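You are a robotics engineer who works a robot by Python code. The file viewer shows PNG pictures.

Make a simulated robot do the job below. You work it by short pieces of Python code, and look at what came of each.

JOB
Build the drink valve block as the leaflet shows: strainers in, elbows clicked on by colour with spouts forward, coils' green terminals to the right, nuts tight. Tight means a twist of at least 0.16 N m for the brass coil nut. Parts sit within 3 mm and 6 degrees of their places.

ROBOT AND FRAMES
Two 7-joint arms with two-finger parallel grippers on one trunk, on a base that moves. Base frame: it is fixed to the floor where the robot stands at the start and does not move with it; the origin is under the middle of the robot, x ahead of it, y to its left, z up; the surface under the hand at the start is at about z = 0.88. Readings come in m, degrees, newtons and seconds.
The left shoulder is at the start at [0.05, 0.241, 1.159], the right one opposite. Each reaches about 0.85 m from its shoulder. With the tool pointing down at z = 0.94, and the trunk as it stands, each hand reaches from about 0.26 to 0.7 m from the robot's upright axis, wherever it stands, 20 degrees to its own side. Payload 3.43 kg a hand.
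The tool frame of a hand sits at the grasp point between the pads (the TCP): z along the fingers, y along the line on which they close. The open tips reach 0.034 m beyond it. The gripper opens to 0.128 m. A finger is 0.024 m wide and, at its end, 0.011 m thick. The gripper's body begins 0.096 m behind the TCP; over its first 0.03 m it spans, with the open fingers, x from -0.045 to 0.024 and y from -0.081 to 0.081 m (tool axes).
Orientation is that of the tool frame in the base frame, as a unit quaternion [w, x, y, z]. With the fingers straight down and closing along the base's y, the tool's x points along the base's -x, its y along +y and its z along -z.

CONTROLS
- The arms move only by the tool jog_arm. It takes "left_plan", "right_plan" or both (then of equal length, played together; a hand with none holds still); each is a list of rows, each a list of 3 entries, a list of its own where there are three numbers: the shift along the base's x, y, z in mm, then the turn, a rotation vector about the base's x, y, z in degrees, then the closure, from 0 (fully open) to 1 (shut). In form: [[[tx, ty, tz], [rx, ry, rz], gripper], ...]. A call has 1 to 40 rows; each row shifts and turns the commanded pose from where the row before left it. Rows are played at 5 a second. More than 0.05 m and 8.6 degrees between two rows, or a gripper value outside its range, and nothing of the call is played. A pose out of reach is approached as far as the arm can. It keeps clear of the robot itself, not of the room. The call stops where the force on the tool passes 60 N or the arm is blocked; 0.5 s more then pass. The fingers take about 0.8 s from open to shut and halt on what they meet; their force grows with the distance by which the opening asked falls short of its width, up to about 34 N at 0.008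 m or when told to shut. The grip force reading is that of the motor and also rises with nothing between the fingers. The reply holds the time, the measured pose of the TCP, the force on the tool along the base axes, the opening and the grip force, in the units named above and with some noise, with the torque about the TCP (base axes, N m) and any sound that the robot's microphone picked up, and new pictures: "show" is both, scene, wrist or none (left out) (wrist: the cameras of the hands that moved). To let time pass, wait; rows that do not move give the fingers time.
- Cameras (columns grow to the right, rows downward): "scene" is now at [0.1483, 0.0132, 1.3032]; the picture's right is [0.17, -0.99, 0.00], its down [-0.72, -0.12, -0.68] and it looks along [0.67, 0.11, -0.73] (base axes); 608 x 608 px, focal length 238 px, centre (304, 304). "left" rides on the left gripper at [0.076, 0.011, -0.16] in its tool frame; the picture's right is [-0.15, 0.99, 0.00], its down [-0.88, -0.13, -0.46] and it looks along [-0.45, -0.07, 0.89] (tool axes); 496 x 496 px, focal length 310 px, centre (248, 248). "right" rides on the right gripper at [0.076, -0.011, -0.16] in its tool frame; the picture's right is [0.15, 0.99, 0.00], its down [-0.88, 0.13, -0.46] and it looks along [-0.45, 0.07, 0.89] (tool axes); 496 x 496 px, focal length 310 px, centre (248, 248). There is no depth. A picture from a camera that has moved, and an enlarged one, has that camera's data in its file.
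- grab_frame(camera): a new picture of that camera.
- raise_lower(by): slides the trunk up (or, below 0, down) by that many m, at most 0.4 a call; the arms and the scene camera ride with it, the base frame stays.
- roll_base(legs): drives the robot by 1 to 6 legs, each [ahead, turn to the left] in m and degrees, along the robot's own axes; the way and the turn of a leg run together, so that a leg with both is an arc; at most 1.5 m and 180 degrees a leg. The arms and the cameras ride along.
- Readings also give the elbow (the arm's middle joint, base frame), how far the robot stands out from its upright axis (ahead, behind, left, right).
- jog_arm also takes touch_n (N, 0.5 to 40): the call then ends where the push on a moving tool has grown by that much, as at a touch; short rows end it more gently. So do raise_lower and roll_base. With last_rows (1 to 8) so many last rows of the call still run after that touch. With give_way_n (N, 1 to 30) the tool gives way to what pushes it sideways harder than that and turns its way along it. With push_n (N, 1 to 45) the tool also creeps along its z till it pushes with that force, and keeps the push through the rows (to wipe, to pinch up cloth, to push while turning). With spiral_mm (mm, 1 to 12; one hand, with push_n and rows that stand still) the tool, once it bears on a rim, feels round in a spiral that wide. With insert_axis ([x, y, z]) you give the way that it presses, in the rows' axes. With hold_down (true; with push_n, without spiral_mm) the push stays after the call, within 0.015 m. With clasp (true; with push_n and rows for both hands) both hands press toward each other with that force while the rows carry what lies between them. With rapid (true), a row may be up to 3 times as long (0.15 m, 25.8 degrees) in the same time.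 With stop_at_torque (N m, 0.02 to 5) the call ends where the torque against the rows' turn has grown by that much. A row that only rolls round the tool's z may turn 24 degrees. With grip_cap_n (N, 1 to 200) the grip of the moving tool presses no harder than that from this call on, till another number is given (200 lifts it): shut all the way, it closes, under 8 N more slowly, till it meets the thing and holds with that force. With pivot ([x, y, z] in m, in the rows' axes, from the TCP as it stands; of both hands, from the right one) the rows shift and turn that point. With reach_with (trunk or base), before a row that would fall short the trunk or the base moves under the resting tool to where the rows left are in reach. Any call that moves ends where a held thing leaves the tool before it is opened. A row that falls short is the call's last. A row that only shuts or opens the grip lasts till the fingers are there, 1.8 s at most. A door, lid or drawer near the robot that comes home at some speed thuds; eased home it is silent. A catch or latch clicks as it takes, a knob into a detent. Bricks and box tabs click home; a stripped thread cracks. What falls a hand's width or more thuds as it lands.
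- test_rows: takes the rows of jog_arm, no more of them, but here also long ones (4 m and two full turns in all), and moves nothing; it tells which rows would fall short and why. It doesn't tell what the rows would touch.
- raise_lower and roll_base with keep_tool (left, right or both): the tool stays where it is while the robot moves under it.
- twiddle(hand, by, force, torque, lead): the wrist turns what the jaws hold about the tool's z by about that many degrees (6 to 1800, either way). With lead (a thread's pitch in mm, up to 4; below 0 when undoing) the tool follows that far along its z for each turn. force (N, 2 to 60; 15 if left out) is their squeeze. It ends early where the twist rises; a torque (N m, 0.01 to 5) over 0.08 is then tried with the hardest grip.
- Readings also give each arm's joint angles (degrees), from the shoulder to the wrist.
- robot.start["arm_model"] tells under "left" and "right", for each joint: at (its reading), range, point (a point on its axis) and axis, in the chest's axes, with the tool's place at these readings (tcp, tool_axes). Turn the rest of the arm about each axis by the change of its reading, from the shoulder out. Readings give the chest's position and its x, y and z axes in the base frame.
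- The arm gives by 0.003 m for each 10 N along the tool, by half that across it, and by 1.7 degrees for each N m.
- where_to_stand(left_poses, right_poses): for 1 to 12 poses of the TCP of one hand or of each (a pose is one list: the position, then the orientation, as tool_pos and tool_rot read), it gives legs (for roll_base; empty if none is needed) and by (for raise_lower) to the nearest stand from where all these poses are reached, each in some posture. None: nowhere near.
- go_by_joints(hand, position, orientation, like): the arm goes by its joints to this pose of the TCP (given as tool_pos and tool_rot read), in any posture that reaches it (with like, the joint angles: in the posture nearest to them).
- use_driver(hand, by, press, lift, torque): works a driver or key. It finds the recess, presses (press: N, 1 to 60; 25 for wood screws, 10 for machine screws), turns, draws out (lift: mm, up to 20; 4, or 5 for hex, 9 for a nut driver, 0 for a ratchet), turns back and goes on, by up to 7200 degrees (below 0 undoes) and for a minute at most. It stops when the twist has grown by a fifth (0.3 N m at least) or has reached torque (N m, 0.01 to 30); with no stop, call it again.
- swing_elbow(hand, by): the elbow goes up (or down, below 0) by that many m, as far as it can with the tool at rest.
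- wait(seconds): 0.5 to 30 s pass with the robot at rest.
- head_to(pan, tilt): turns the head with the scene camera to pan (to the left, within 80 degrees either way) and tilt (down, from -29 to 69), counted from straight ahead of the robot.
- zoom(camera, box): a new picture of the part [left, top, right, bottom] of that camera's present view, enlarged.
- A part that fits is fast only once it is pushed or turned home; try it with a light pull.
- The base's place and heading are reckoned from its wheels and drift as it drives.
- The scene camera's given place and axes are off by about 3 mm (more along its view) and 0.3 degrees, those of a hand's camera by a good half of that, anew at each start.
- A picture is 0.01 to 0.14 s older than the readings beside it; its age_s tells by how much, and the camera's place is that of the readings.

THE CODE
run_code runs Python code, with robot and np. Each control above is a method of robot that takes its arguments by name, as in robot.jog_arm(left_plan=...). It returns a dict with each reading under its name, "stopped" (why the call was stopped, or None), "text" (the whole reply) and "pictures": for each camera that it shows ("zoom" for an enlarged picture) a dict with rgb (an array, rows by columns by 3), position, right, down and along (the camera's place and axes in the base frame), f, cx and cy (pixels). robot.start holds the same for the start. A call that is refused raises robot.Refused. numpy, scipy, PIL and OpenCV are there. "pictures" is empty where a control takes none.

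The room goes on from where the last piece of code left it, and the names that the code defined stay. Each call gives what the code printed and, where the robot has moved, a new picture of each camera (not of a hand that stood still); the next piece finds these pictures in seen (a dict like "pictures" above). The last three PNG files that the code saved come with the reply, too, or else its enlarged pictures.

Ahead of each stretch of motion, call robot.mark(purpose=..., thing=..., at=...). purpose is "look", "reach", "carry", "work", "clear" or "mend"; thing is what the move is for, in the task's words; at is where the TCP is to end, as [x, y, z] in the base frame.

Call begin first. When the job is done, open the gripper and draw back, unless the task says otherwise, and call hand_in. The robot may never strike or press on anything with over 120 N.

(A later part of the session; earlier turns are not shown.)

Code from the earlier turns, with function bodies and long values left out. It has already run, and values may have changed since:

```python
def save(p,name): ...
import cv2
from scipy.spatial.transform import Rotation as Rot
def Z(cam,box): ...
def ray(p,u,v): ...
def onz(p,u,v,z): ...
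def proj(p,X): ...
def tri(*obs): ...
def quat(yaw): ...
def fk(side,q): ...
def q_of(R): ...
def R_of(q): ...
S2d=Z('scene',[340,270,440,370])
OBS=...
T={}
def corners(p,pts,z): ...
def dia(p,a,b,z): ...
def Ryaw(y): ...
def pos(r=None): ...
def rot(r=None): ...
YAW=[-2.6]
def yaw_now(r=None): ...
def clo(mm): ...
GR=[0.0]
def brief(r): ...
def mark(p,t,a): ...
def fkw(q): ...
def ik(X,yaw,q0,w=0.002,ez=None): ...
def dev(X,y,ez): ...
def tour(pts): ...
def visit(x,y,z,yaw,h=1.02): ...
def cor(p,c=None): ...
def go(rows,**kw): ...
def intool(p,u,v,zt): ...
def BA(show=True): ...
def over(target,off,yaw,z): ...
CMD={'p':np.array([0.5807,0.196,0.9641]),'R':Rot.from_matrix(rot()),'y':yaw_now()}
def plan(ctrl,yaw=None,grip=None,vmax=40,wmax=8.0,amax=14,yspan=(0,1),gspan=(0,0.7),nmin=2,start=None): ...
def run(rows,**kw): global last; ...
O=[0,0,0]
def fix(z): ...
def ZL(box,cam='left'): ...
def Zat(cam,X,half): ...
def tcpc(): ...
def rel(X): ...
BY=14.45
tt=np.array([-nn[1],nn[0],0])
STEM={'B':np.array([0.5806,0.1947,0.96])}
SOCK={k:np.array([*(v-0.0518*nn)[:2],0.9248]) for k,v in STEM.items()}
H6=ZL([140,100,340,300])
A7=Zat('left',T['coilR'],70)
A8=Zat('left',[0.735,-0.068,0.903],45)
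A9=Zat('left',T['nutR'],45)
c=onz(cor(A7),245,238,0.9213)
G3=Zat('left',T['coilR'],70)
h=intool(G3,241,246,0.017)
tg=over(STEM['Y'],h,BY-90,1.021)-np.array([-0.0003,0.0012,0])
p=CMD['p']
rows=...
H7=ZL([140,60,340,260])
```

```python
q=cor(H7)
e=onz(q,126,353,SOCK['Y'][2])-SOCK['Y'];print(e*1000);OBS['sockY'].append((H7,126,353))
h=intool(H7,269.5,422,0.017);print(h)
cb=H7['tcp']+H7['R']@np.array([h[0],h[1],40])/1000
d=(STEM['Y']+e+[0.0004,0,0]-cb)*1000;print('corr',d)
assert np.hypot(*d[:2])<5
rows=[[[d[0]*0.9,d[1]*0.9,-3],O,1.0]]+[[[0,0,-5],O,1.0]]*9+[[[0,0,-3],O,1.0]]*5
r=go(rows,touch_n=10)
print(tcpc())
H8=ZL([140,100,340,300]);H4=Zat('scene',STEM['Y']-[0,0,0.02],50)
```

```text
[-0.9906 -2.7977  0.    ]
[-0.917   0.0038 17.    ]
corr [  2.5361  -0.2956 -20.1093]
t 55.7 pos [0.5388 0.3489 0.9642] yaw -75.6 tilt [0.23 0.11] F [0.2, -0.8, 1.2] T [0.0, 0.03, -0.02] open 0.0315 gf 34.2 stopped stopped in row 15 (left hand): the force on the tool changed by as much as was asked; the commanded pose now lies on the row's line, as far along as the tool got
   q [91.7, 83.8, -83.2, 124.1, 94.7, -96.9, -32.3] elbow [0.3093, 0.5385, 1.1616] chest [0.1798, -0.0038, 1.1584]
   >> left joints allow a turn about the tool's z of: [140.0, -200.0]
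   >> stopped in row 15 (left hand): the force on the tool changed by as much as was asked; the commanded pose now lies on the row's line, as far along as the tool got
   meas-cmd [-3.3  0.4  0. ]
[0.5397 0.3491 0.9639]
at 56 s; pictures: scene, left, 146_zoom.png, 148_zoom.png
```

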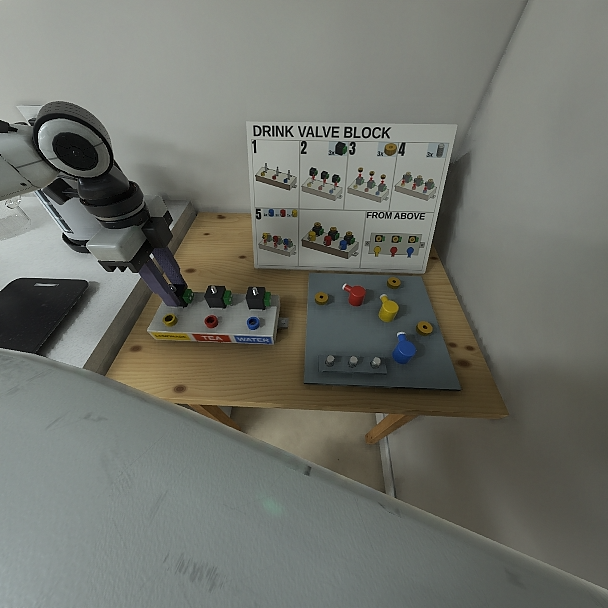

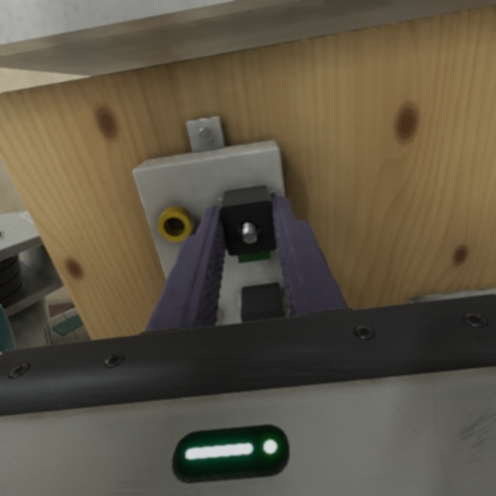

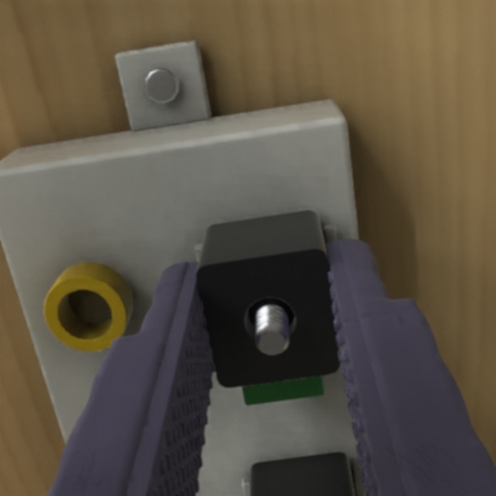

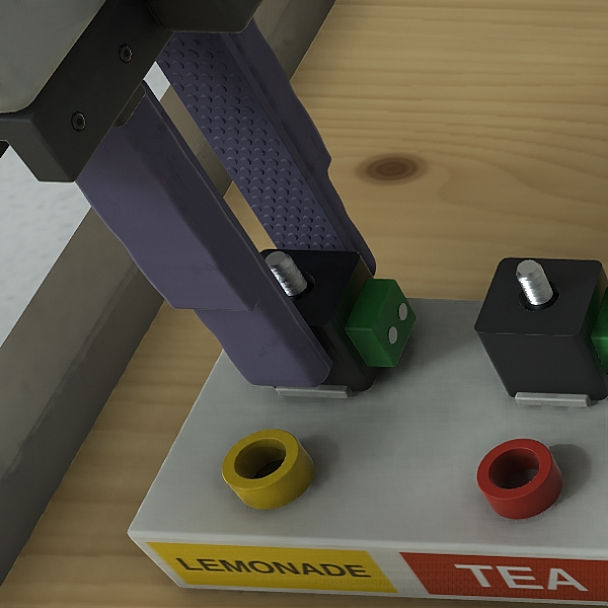

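```python
OBS['sockY'].append((H8,85,314));OBS['tipY'].append((H8,272,343))
mark('clear','coil',[*CMD['p'][:2],1.02])
run([[O,O,clo(44)]])
tg=np.array([0.6454,0.0768,0.955])+[0.0017,-0.001,0];p=CMD['p']
mark('reach','brass coil nut',[0.6454,0.0768,0.927])
go(plan([[p[0],p[1],0.99],[p[0],p[1],1.03],[tg[0],tg[1],1.03],tg],yaw=BY-90,vmax=42,amax=11))
print(tcpc())
N1=Zat('left',T['nutL'],60);F3=Zat('scene',T['nutL'],30);F4=Zat('scene',STEM['R']-[0,0,0.02],70)
```

```text
t 56.4 pos [0.5387 0.3489 0.9641] yaw -75.6 tilt [0.16 0.02] F [-0.6, -0.4, -0.4] T [0.01, 0.02, 0.02] open 0.0443 gf 0.1 stopped None
   q [91.7, 83.7, -83.2, 124.1, 94.7, -96.9, -32.3] elbow [0.3093, 0.5385, 1.1616] chest [0.1799, -0.0038, 1.1585]
   >> left_mean force: [0.34, -0.21, 0.02]
   >> right_mean force: [0.24, -0.1, 0.08]
   >> left joints allow a turn about the tool's z of: [140.0, -200.0]
   meas-cmd [-3.4  0.4 -0.1]
t 59.3 pos [0.6447 0.0756 0.9553] yaw -75.5 tilt [0.16 0.02] F [0.8, 0.7, 0.0] T [0.0, 0.02, -0.04] open 0.0443 gf 0.1 stopped None
   q [91.0, 28.4, -85.7, 96.7, 91.4, -94.8, -4.5] elbow [0.5269, 0.3519, 1.1661] chest [0.1812, -0.0045, 1.1592]
   >> left joints allow a turn about the tool's z of: [160.0, -180.0]
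   meas-cmd [-2.4 -0.2  0.3]
[0.6452 0.0756 0.9544]
at 59 s; pictures: scene, left, 155_zoom.png, 157_zoom.png, 159_zoom.png
```

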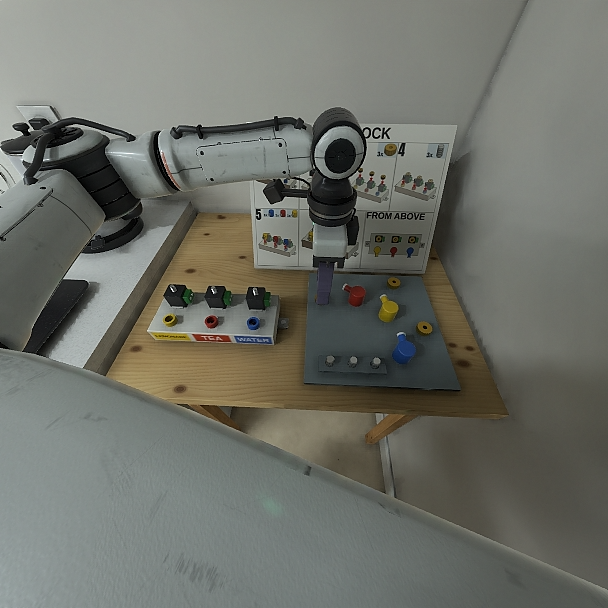

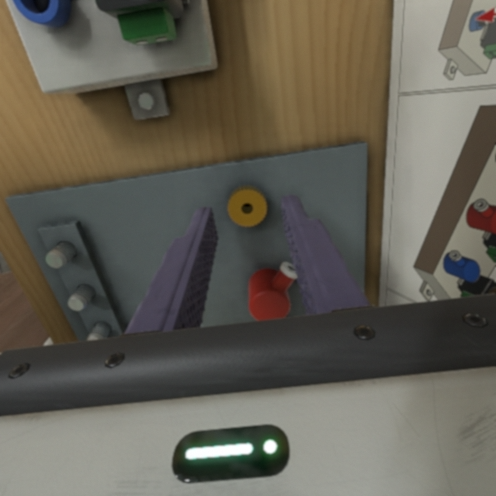

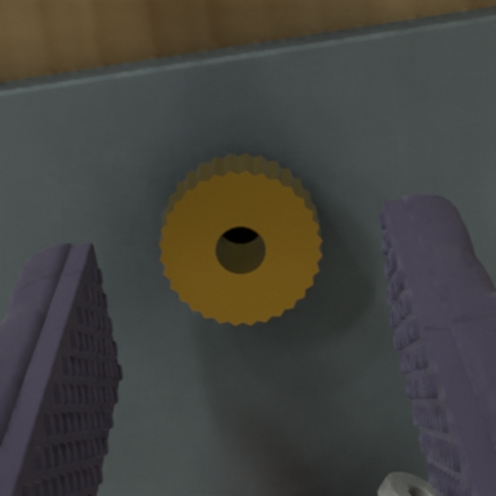

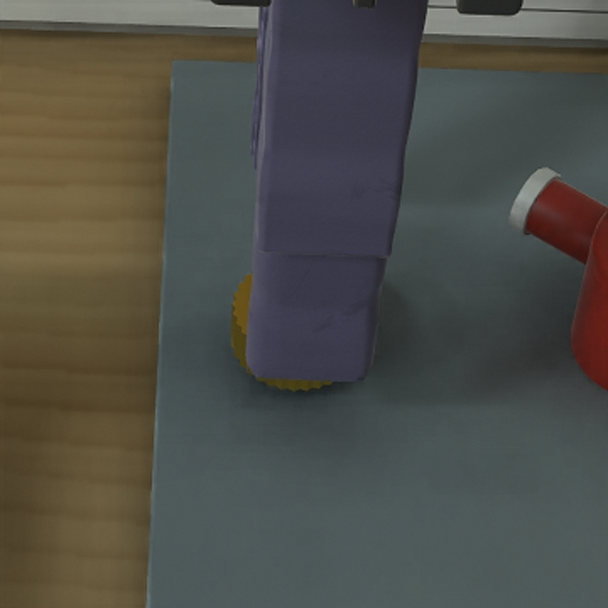

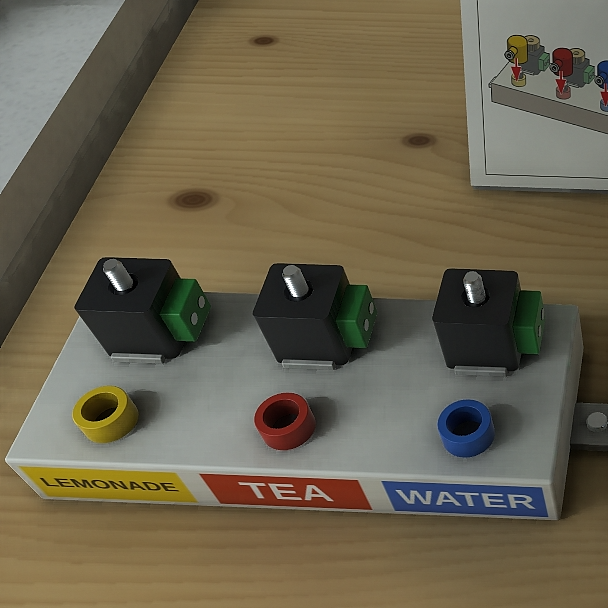

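```python
OBS['nutL'].append((N1,240.5,250))
BA()
c=onz(cor(N1),240.5,250,T['nutL'][2]);print(c)
tg=rel([c[0],c[1],T['nutL'][2]+0.0225])
go(plan([tg+[0,0,0.016],tg],vmax=12,amax=6))
print(tcpc())
N2=ZL([190,160,310,280])
def nutc(z,show=False):
    hsv=cv2.cvtColor(np.asarray(z['rgb'],np.uint8),cv2.COLOR_RGB2HSV)
    return hsv
```

```text
sockY [489.8 336.4 925.9] [0.52, 0.11, 1.23, 0.46, 2.0, 0.13]
sockR [510.1 259.3 925.2] [0.09, 0.62, 0.93, 0.29, 1.03, 0.56]
sockB [530.4 181.6 925.9] [0.09, 0.48, 0.98, 0.51, 0.72]
tipY [540.2 349.9 960.9] [0.4, 0.67, 0.54, 0.48]
tipR [560.5 272.6 960.3] [0.13, 1.76, 1.02, 0.19, 0.27]
tipB [580.8 194.9 960.8] [0.16, 1.26, 0.96, 0.39]
cBL [553.6 393.3 914.6] [0.2, 0.19]
cFL [459.1 368.6 914. ] [0.1, 0.1]
cBR [616.4 163.7 912.5] [0.3, 0.31]
cFR [520.5 138.  913.7] [0.43, 0.45]
nutL [644.4  77.4 905. ] [0.1, 0.35, 0.09, 0.23]
nutR [ 631.4 -134.4  904.9] [0.1, 0.19, 0.28]
coilL [557.2  49.9 922. ] [0.07, 0.16, 0.45, 0.41]
coilM [574.6 -34.9 922.3] [0.16, 0.14, 0.09]
coilR [ 692.3 -114.4  922.9] [0.25, 0.4, 0.37]
str1 [507.4  25.7 913.7] [0.25, 0.31, 0.72, 0.47]
str2 [517.6 -13.2 913.5] [0.24, 0.36, 0.53]
str3 [527.8 -52.  914.2] [0.1, 0.29, 0.32]
elY [647.5 -63.1 921.8] [0.53, 0.64]
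elB [562.2 -97.6 921.5] [0.58, 0.74]
nutF [737.  -67.6 905.5] [0.09, 0.09]
cal {'left': array([-0.1821,  0.0518,  0.5559,  0.0376,  0.0508, -0.0885]), 'scene': array([ 0.1826, -0.5396, -1.0999, -0.0623, -0.0407,  0.0043])} fing [-0.3992  1.1914]
[0.6442 0.0773 0.905 ]
t 60.8 pos [0.6445 0.0781 0.9284] yaw -75.5 tilt [0.16 0.02] F [-0.5, -0.2, 0.3] T [-0.01, 0.01, -0.01] open 0.0443 gf 0.0 stopped None
   q [88.3, 28.9, -87.0, 97.5, 88.7, -92.4, -4.4] elbow [0.529, 0.3534, 1.1524] chest [0.1812, -0.0045, 1.1592]
   >> left joints allow a turn about the tool's z of: [160.0, -170.0]
   meas-cmd [-1.7  0.7  0.4]
[0.6449 0.0775 0.9284]
at 61 s; pictures: scene, left, 165_zoom.png
```

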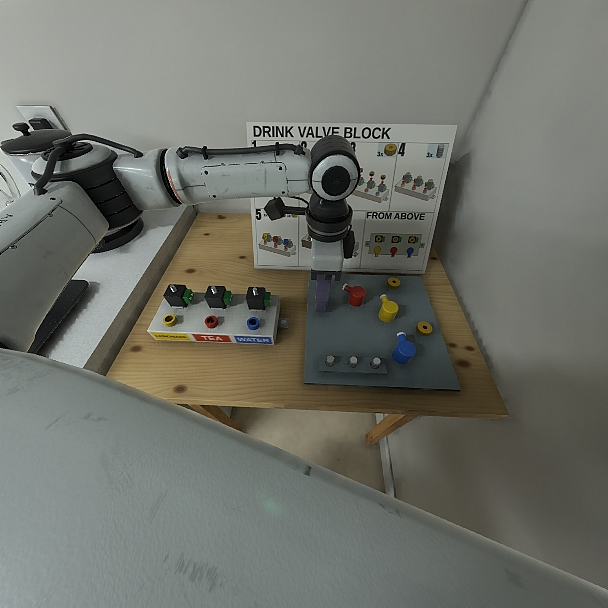

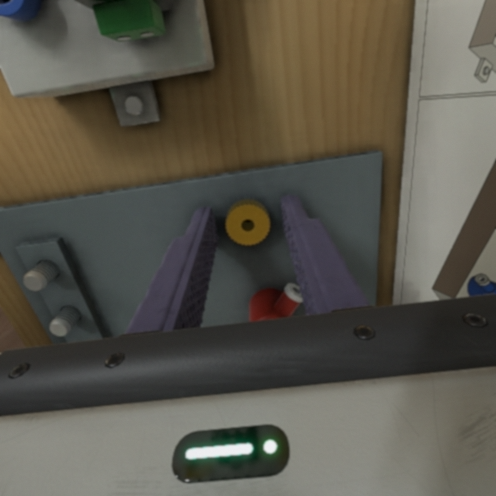

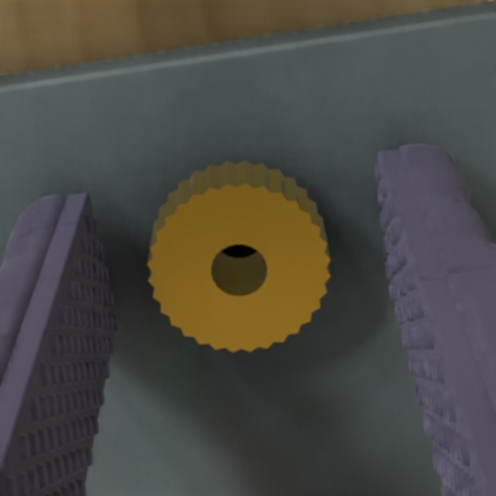

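```python
zt=N2['tcp'][2]-T['nutL'][2];h=intool(N2,239.5,270,zt);print(h,'dia',np.linalg.norm(intool(N2,147,270,zt)-intool(N2,332,270,zt)))
d=Ryaw(CMD['y'])@np.array([h[0],h[1],0])
run([[[d[0]*0.7,d[1]*0.7,-0.8],O,clo(38)],[O,O,1.0]])
print(tcpc())
N3=ZL([190,160,310,280])
```

```text
[-0.2563 -0.267  23.3917] dia 28.489869079927367
t 62.1 pos [0.6449 0.0771 0.9269] yaw -75.5 tilt [0.23 0.11] F [-0.5, -0.4, 0.6] T [-0.01, -0.03, 0.02] open 0.0268 gf 34.3 stopped None
   q [88.9, 29.0, -88.0, 97.5, 89.1, -91.6, -4.4] elbow [0.5289, 0.3526, 1.1562] chest [0.1812, -0.0045, 1.1597]
   >> left joints allow a turn about the tool's z of: [160.0, -170.0]
   meas-cmd [-1.1 -0.1 -0.3]
[0.6435 0.0768 0.9269]
at 62 s; pictures: scene, left, 169_zoom.png
```

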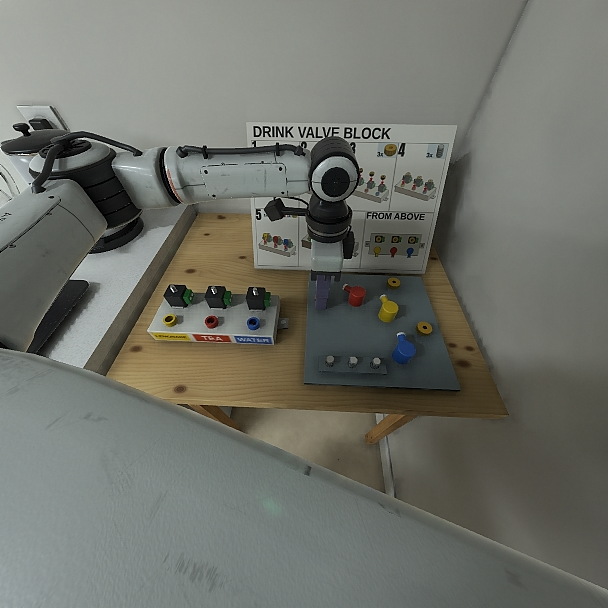

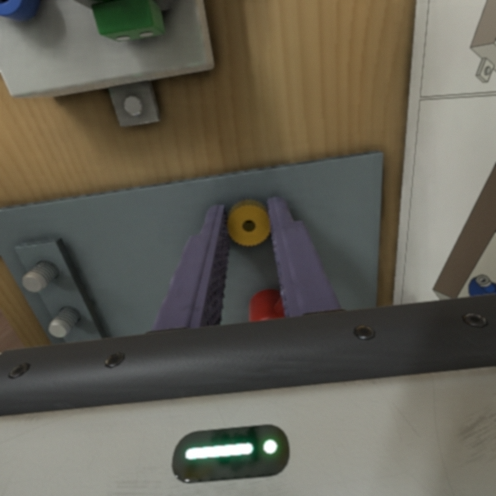

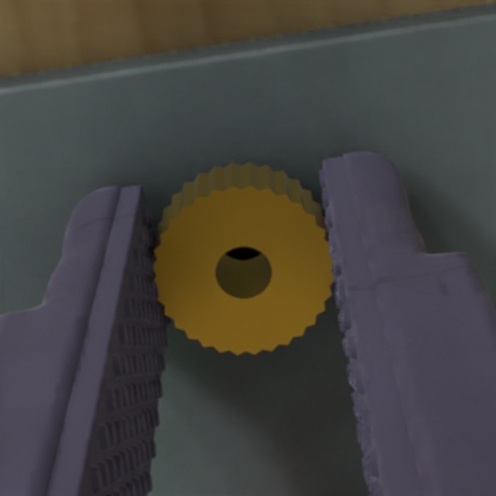

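```python
h=intool(N3,244,272,0.0219);print(h)
for k in 'YRB': STEM[k][2]=0.9607;SOCK[k][2]=0.9257
tg=over(STEM['B'],h,BY-90,1.014)+[0.0015,0,0]
mark('carry','brass coil nut',[*STEM['B'][:2],0.995])
p=CMD['p']
go(plan([[p[0],p[1],1.035],[tg[0],tg[1],1.03],tg],vmax=32,amax=9))
print(tcpc())
N4=ZL([160,150,300,290]);F5=Zat('scene',STEM['B'],40)
```

```text
[-0.0638  0.4541 21.9   ]
t 64.7 pos [0.5813 0.193  1.0141] yaw -75.5 tilt [0.16 0.02] F [-0.8, 0.8, -1.0] T [-0.01, 0.0, -0.01] open 0.0268 gf 34.3 stopped None
   q [95.9, 52.4, -79.2, 117.0, 100.2, -102.1, -6.9] elbow [0.455, 0.4559, 1.1849] chest [0.1813, -0.0045, 1.1593]
   >> left joints allow a turn about the tool's z of: [160.0, -180.0]
   meas-cmd [-0.3 -1.6  0.1]
[0.5803 0.1948 1.0136]
at 65 s; pictures: scene, left, 174_zoom.png, 176_zoom.png
```

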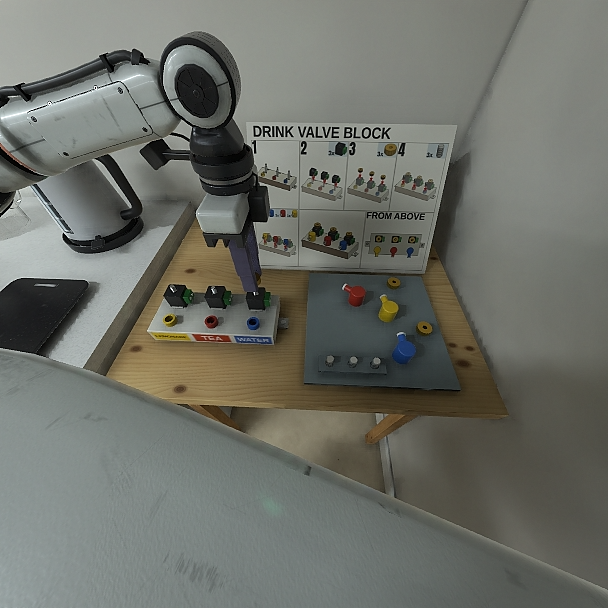

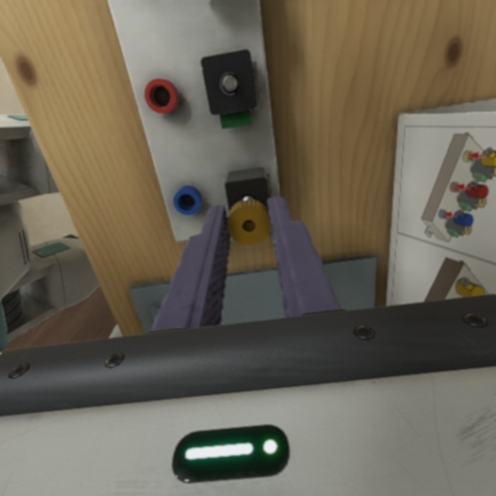

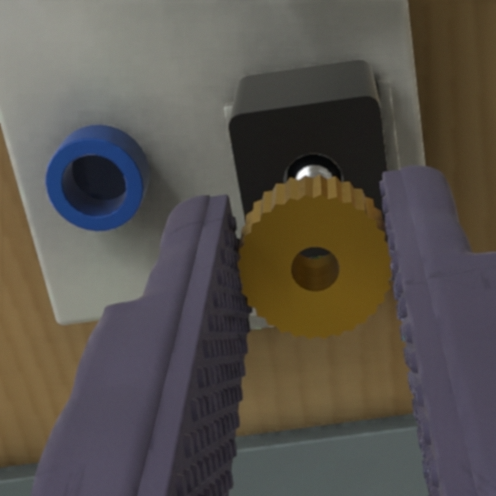

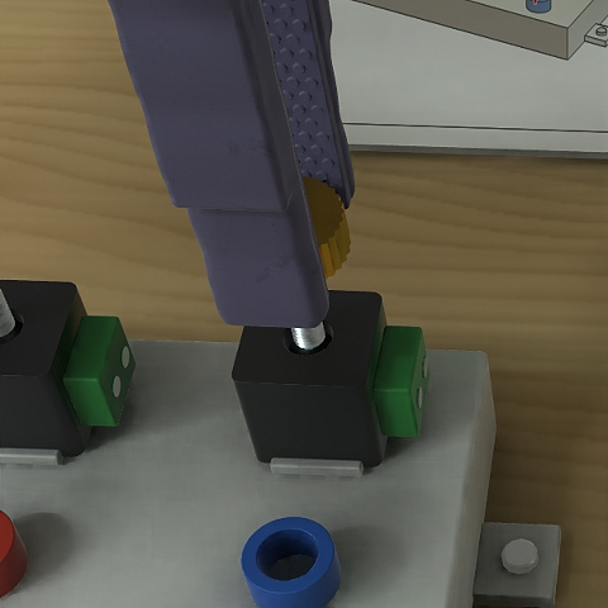

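```python
q=cor(N4)
e=onz(q,94.5,185,SOCK['B'][2])-SOCK['B'];print(e*1000)
print('coil hole',onz(q,313,179,0.9472),'corners',(onz(q,228,116,0.9472)+onz(q,379,95,0.9472))/2-0.0165*tt)
h=intool(N4,315.5,269.5,0.0219);print(h)
cb=N4['tcp']+N4['R']@np.array([h[0],h[1],36])/1000
d=(STEM['B']+e-cb)*1000;print(cb,'corr',d)
F6=Zat('scene',T['nutL'],30);F7=Zat('scene',T['nutF'],20);N5=ZL([140,40,280,180])
```

```text
[-0.0582  1.0224  0.    ]
coil hole [0.5803 0.1968 0.9472] corners [0.5807 0.1964 0.9472]
[-0.2358  0.4304 21.9   ]
[0.5808 0.1948 0.9776] corr [ -0.304    0.9553 -16.8535]
at 65 s; pictures: 179_zoom.png, 181_zoom.png, 182_zoom.png
```

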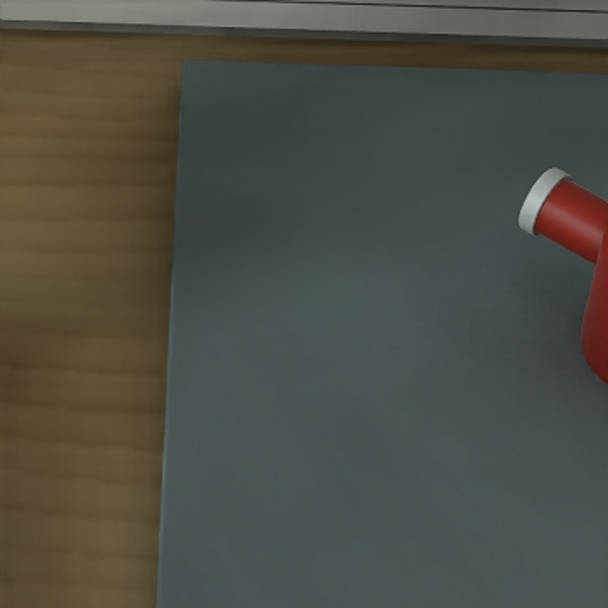

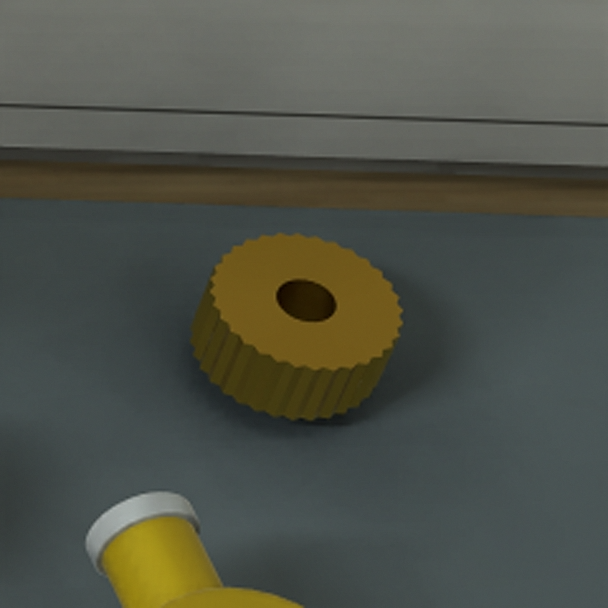

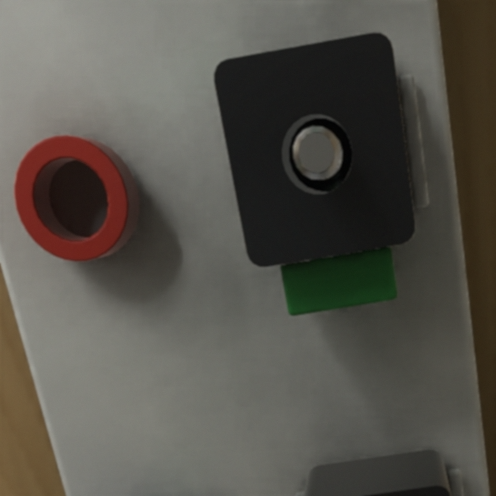

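```python
sB=onz(cor(N5),317,153,0.9607)-0.08*tt;print(sB)
sB=(sB+STEM['B']+e+np.array([0.5805,0.1964,0.9607]))/3
d=(sB-cb)*1000;print(d)
rows=[[[d[0],d[1],-4],O,1.0],[[0,0,-4],O,1.0]]+[[[0,0,-2],O,1.0]]*10
r=go(rows,touch_n=4)
print(tcpc())
N6=ZL([190,160,310,280]);F5=Zat('scene',STEM['B'],40)
```

```text
[0.5804 0.1958 0.9607]
[ -0.3766   1.2189 -16.8535]
t 67.3 pos [0.5797 0.1947 0.9922] yaw -75.5 tilt [0.32 0.04] F [3.7, 1.2, 1.7] T [-0.01, -0.06, 0.03] open 0.0268 gf 33.7 stopped stopped in row 11 (left hand): the force on the tool changed by as much as was asked; the commanded pose now lies on the row's line, as far along as the tool got
   q [93.2, 53.2, -80.2, 118.4, 97.3, -99.9, -6.9] elbow [0.4515, 0.4623, 1.1756] chest [0.1814, -0.0044, 1.1592]
   >> left joints allow a turn about the tool's z of: [160.0, -180.0]
   >> stopped in row 11 (left hand): the force on the tool changed by as much as was asked; the commanded pose now lies on the row's line, as far along as the tool got
   meas-cmd [-1.6 -1.2  0. ]
[0.5817 0.1943 0.9928]
at 67 s; pictures: scene, left, 186_zoom.png, 188_zoom.png
```

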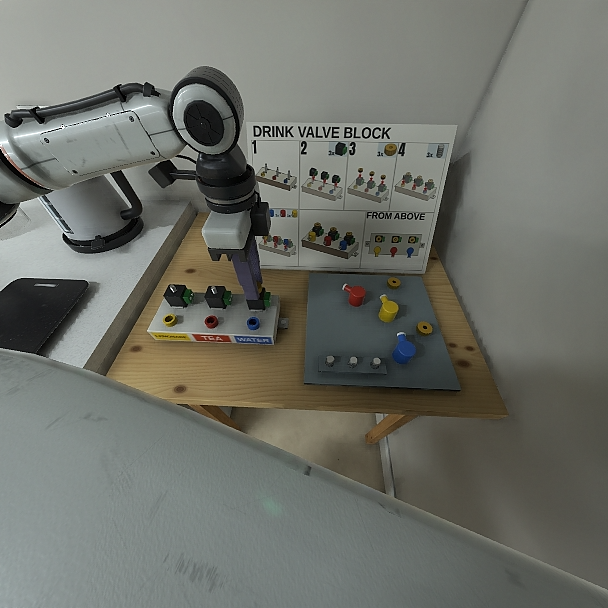

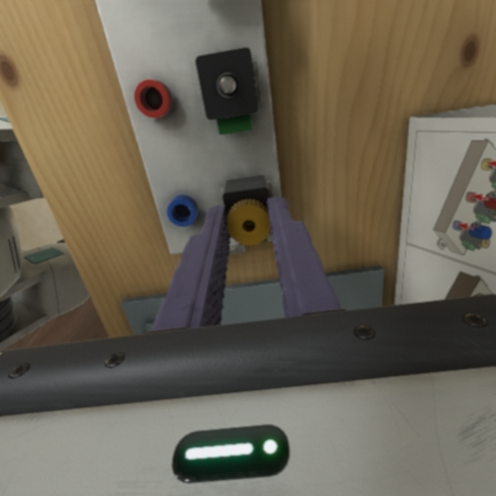

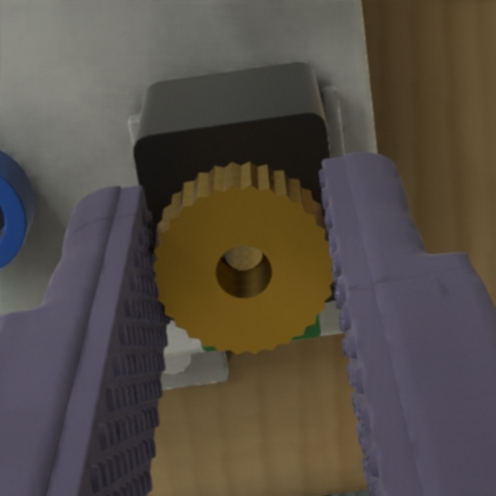

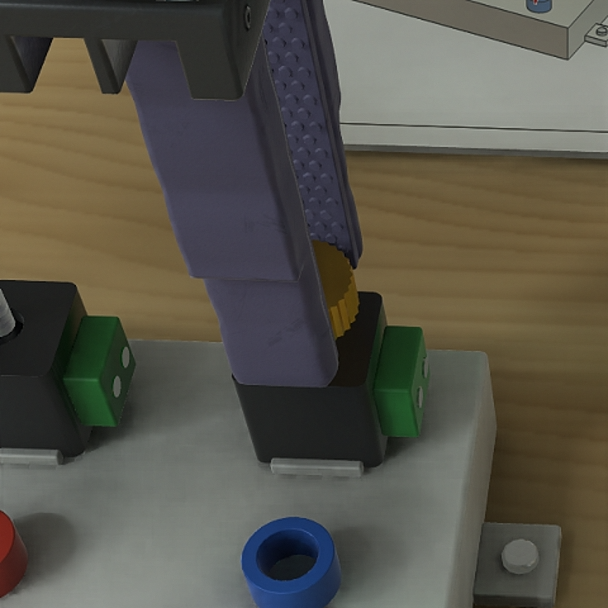

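```python
mark('work','brass coil nut',[*STEM['B'][:2],0.987])
r=run([[[0.5,0.2,0],O,1.0],[O,O,1.0],[O,O,1.0]],push_n=4)
print(tcpc())
r=robot.twiddle(hand='left',by=720,force=15,torque=0.22,lead=1.25);last=r;brief(r)
print(tcpc())
N7=ZL([190,160,310,280]);F5=Zat('scene',STEM['B'],40)
```

```text
t 68.1 pos [0.5797 0.1947 0.9922] yaw -75.5 tilt [0.32 0.04] F [4.0, -1.2, 3.1] T [-0.01, -0.03, 0.0] open 0.0268 gf 34.2 stopped None
   q [93.2, 53.3, -80.2, 118.4, 97.3, -99.8, -7.0] elbow [0.4525, 0.4626, 1.1737] chest [0.1814, -0.0047, 1.1593]
   >> left_mean force: [3.03, -1.03, 2.89]
   >> right_mean force: [-0.12, -0.14, 0.22]
   >> left joints allow a turn about the tool's z of: [160.0, -180.0]
   meas-cmd [-2.1 -1.4  0. ]
[0.5817 0.1944 0.9928]
t 100.0 pos [0.5815 0.1943 0.99  ] yaw -75.2 tilt [-0.1  0.8] F [0.8, 0.0, -0.1] T [-0.01, 0.0, 0.0] open 0.0425 gf 0.0 stopped None
   q [71.9, 47.1, -55.2, 118.0, 88.7, -115.1, -5.9] elbow [0.4705, 0.4417, 1.1018] chest [0.1804, -0.0038, 1.1601]
   >> left_mean force: [0.08, -0.03, 0.02]
   >> right_mean force: [-0.14, 0.12, -0.03]
   >> fingers rolled: 720.0
   >> strokes: 6
[0.5792 0.1948 0.989 ]
at 100 s; pictures: scene, left, 194_zoom.png, 196_zoom.png
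```

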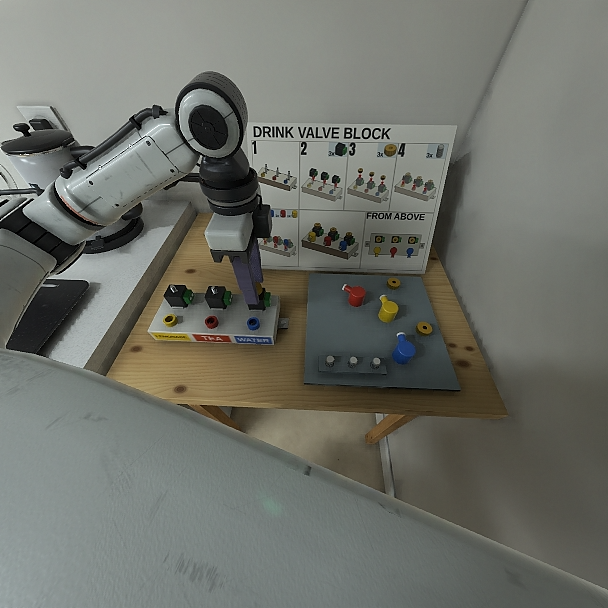

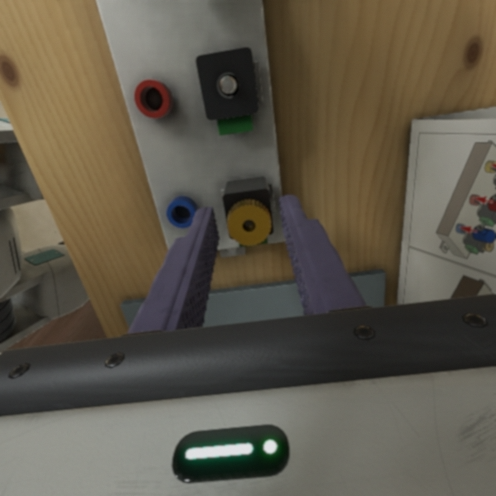

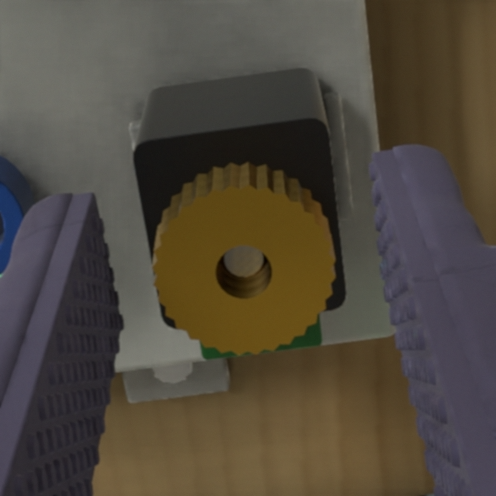

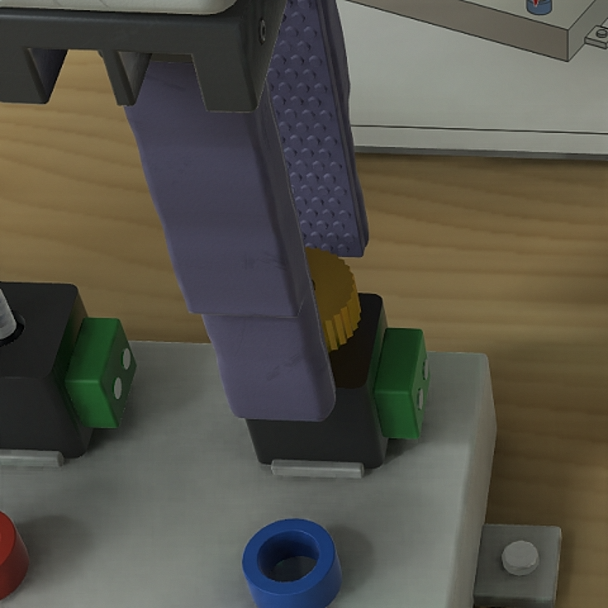

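```python
r=robot.twiddle(hand='left',by=1440,force=15,torque=0.22,lead=1.25);last=r;brief(r)
print(tcpc())
N7=ZL([190,160,310,280]);F5=Zat('scene',STEM['B'],40)
```

```text
t 143.9 pos [0.5815 0.1926 0.9887] yaw -8.0 tilt [-0.29  0.71] F [0.0, -0.8, -0.3] T [0.0, -0.02, 0.0] open 0.0427 gf 0.0 stopped the twist at the wrist rose to the torque asked for
   q [70.7, 46.4, -53.9, 117.8, 87.9, -116.1, 61.4] elbow [0.4688, 0.4393, 1.0967] chest [0.1804, -0.0038, 1.1601]
   >> left_mean force: [-0.03, 0.08, 0.17]
   >> right_mean force: [0.08, -0.18, 0.08]
   >> fingers rolled: 772.0
   >> strokes: 8
   >> stopped: the twist at the wrist rose to the torque asked for
[0.5815 0.1941 0.9884]
at 144 s; pictures: scene, left, 200_zoom.png, 202_zoom.png
```

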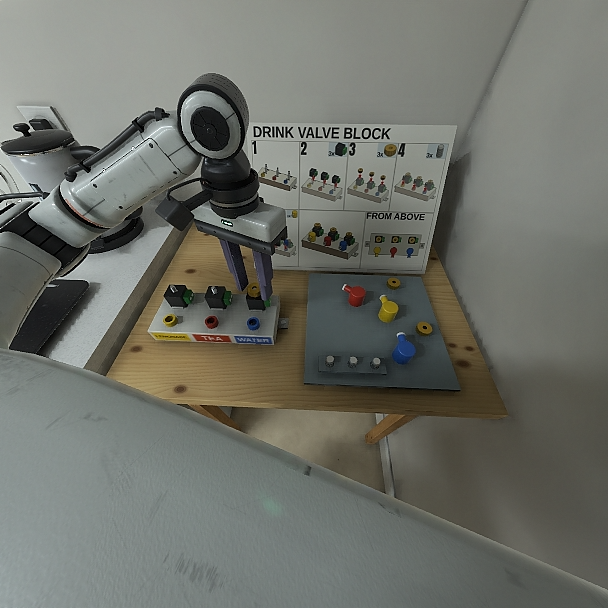

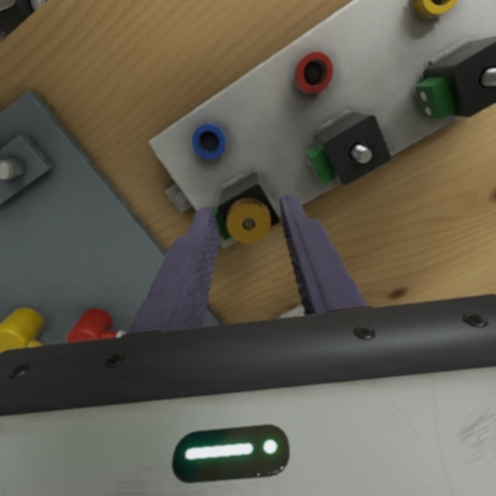

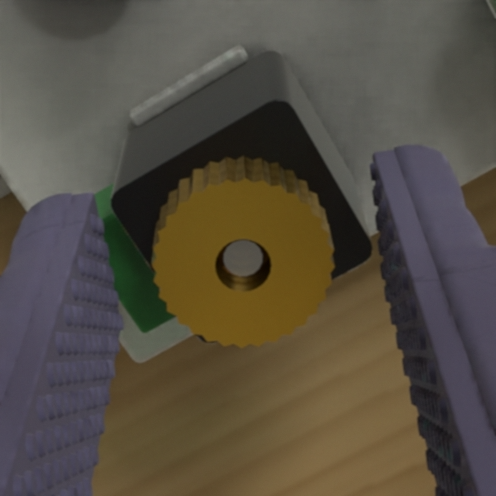

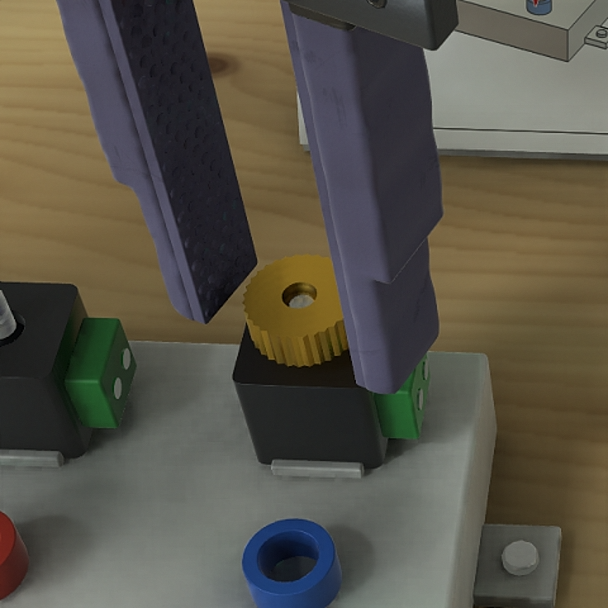

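```python
print('nut top',tri((cor(N7),243.5,265.5),(cor(F5),299.5,296)))
def resync(dxy=(0.001,0.0)):
    CMD['p']=tcpc()+[dxy[0],dxy[1],0];CMD['y']=yaw_now();CMD['R']=Rot.from_matrix(Ryaw(CMD['y']));YAW[0]=CMD['y'];GR[0]=clo(last['left_opening']*1000)
resync()
tg=np.array([0.737,-0.0676,0.957])+[0.0012,-0.001,0];p=CMD['p']
mark('reach','brass coil nut',[0.737,-0.0676,0.927])
go(plan([[p[0],p[1],1.01],[p[0],p[1],1.035],[tg[0],tg[1],1.02],tg],yaw=BY-90,yspan=(0.12,0.9),grip=clo(44),vmax=42,amax=11))
print(tcpc())
N1=Zat('left',T['nutF'],60);F4=Zat('scene',STEM['B']-[0,0,0.02],40)
```

```text
nut top (array([0.5811, 0.1949, 0.964 ]), [0.32, 0.32])
t 147.3 pos [ 0.7376 -0.0698  0.9567] yaw -75.6 tilt [0.74 0.58] F [-0.6, 0.3, 0.4] T [0.02, 0.02, 0.07] open 0.0427 gf 0.0 stopped None
   q [91.8, -8.1, -85.4, 43.2, 87.1, -94.3, -21.8] elbow [0.5402, 0.1595, 1.1689] chest [0.1804, -0.0038, 1.1598]
   >> left joints allow a turn about the tool's z of: [150.0, -190.0]
   meas-cmd [-0.6 -1.2 -0.3]
[ 0.7376 -0.07    0.9566]
at 147 s; pictures: scene, left, 209_zoom.png, 211_zoom.png
```

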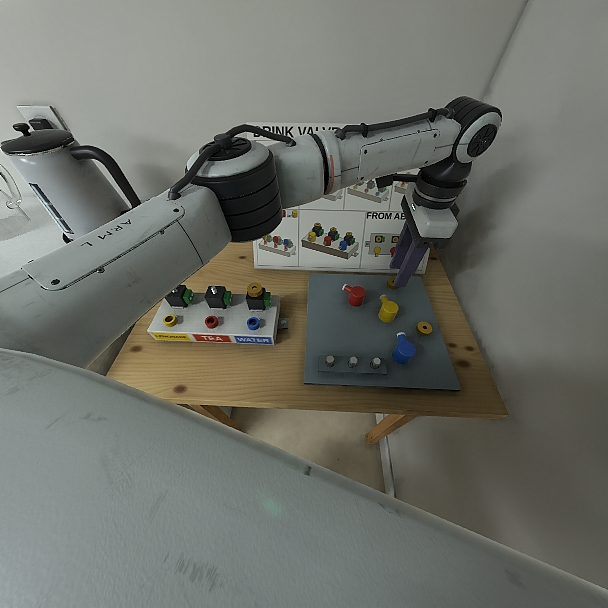

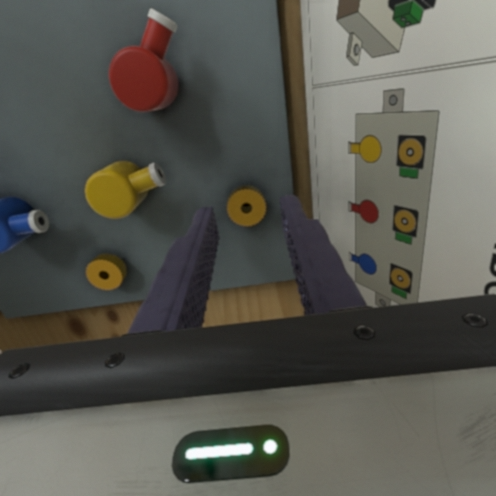

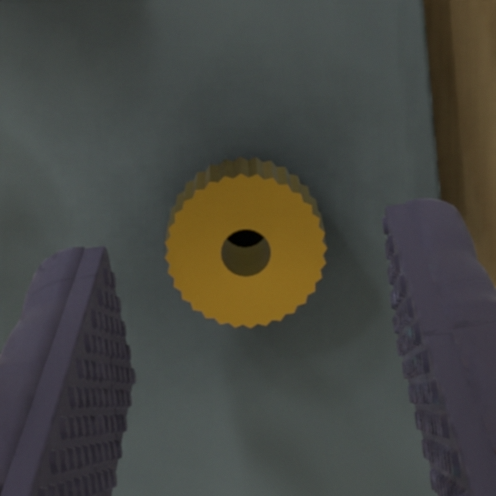

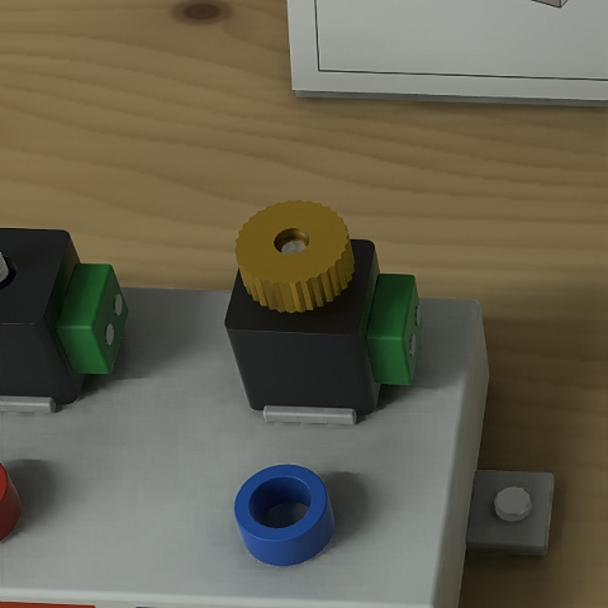

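```python
E1=ZL([80,0,200,120]);E2=ZL([65,130,185,250])
c=onz(cor(N1),245.5,253,0.905);print(c,np.degrees(N1['R'][:2,2]))
CMD['R']=Rot.from_matrix(N1['R'])
tg=rel([c[0],c[1],0.927])
go(plan([tg+[0,0,0.016],tg],vmax=12,amax=6))
print(tcpc())
def holec(z,guess,rad=40):
    """centre of the brass nut's top face from its outline"""
    im=np.asarray(z['rgb'],np.uint8);hsv=cv2.cvtColor(cv2.GaussianBlur(im,(5,5),0),cv2.COLOR_RGB2HSV)
    m=((hsv[...,0]>10)&(hsv[...,0]<32)&(hsv[...,1]>120)).astype(np.uint8)
    n,lab,st,ce=cv2.connectedComponentsWithStats(m);i=1+np.argmax(st[1:,4]);x,y,w,hh,_=st[i]
    return x+w/2,y+hh-w*0.447,w
N2=ZL([190,160,310,280]);u,v,w=holec(N2,None);print(u,v,w,'ref',holec(N3,None),(244,272))
h=intool(N2,u,v,N2['tcp'][2]-0.905);print(h)
assert np.hypot(*h[:2])<3
d=Ryaw(CMD['y'])@np.array([h[0],h[1],0])
run([[[d[0]*0.8,d[1]*0.8,float(np.clip((0.927-N2['tcp'][2])*1000,-1.5,1.5))],O,clo(38)],[O,O,1.0]])
print(tcpc())
N3=ZL([190,160,310,280])
```

```text
[ 0.7368 -0.0685  0.905 ] [0.6575 0.6827]
t 148.6 pos [ 0.7355 -0.0653  0.9274] yaw -75.5 tilt [ 0.02 -0.16] F [0.3, 1.0, 0.7] T [-0.01, 0.02, 0.0] open 0.0427 gf 0.1 stopped None
   q [89.5, -6.2, -88.0, 45.7, 88.2, -91.0, -21.0] elbow [0.5478, 0.1654, 1.1564] chest [0.1805, -0.0038, 1.16]
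   >> left joints allow a turn about the tool's z of: [150.0, -190.0]
   meas-cmd [-1.9  1.8  0. ]
[ 0.7348 -0.0668  0.9274]
253.0 281.752 184 ref (np.float64(242.5), np.float64(275.093), np.int32(181)) (244, 272)
[-2.0639  1.5689 22.3558]
t 149.6 pos [ 0.7371 -0.0689  0.9273] yaw -75.5 tilt [-0.07 -0.09] F [-0.4, -0.7, 1.0] T [-0.01, 0.02, 0.01] open 0.0267 gf 34.2 stopped None
   q [89.5, -7.3, -87.9, 43.7, 88.2, -91.0, -21.9] elbow [0.5409, 0.1612, 1.1585] chest [0.1804, -0.0038, 1.16]
   >> left joints allow a turn about the tool's z of: [150.0, -190.0]
   meas-cmd [-1.9 -0.5  0.3]
[ 0.7375 -0.0685  0.9267]
at 150 s; pictures: scene, left, 214_zoom.png, 219_zoom.png, 222_zoom.png
```

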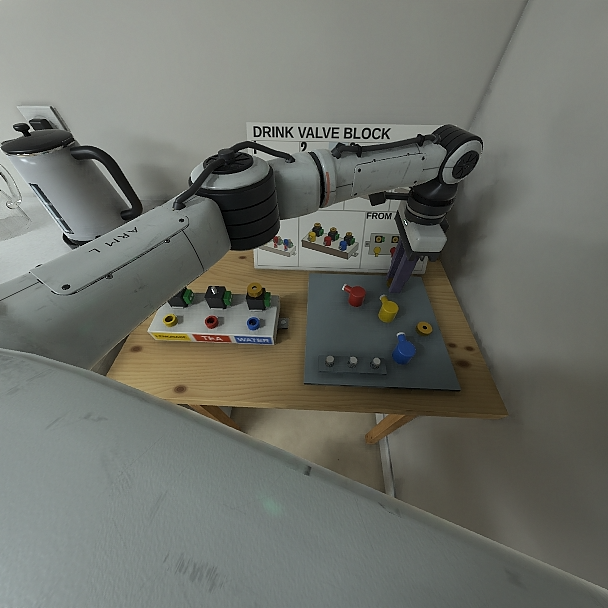

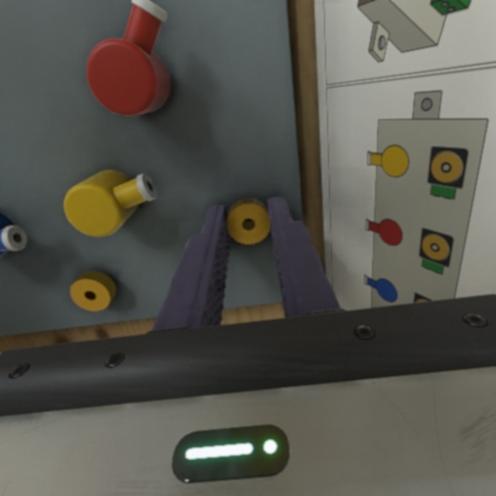

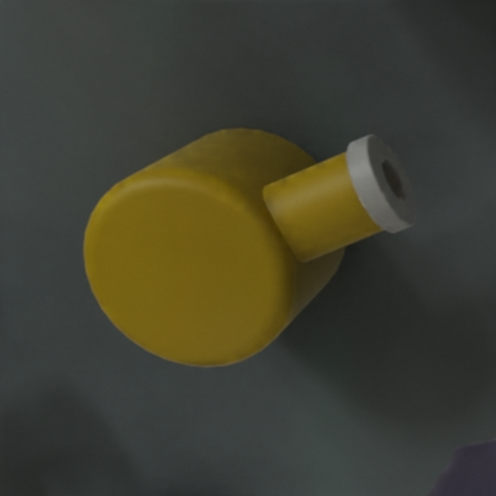

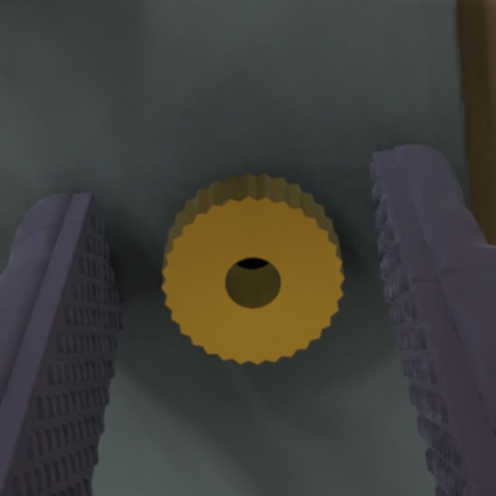

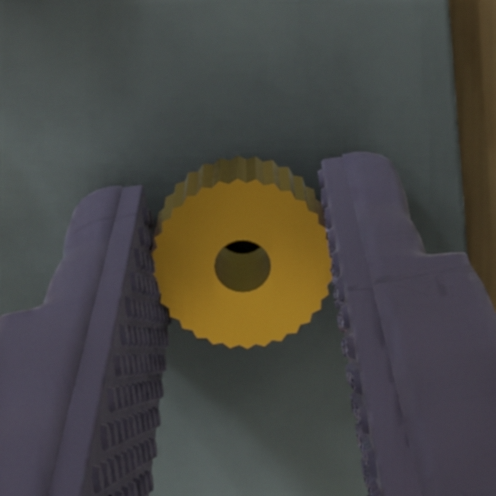

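```python
h=intool(N3,243,266,0.0217);print(h)
tg=over(STEM['R'],h,BY-90,1.014)+[0.002,0,0]
mark('carry','brass coil nut',[*STEM['R'][:2],0.993])
p=CMD['p']
go(plan([[p[0],p[1],0.96],[p[0]-0.01,p[1],1.035],[tg[0]+0.025,tg[1]-0.05,1.03],[tg[0],tg[1],1.03],tg],vmax=42,amax=10))
print(tcpc())
N4=ZL([160,150,300,290]);N5=ZL([140,40,280,180])
```

```text
[ 1.0231  0.4569 21.7   ]
t 153.2 pos [0.5599 0.2702 1.0138] yaw -75.5 tilt [-0.07 -0.09] F [0.2, 0.3, -0.6] T [0.0, -0.02, 0.0] open 0.0267 gf 34.8 stopped None
   q [94.8, 67.3, -77.1, 121.3, 101.0, -103.7, -17.4] elbow [0.3899, 0.5078, 1.174] chest [0.1806, -0.0038, 1.1597]
   >> left joints allow a turn about the tool's z of: [150.0, -190.0]
   meas-cmd [-1.8 -0.9 -0.2]
[0.5609 0.2703 1.0141]
at 153 s; pictures: scene, left, 227_zoom.png, 228_zoom.png
```

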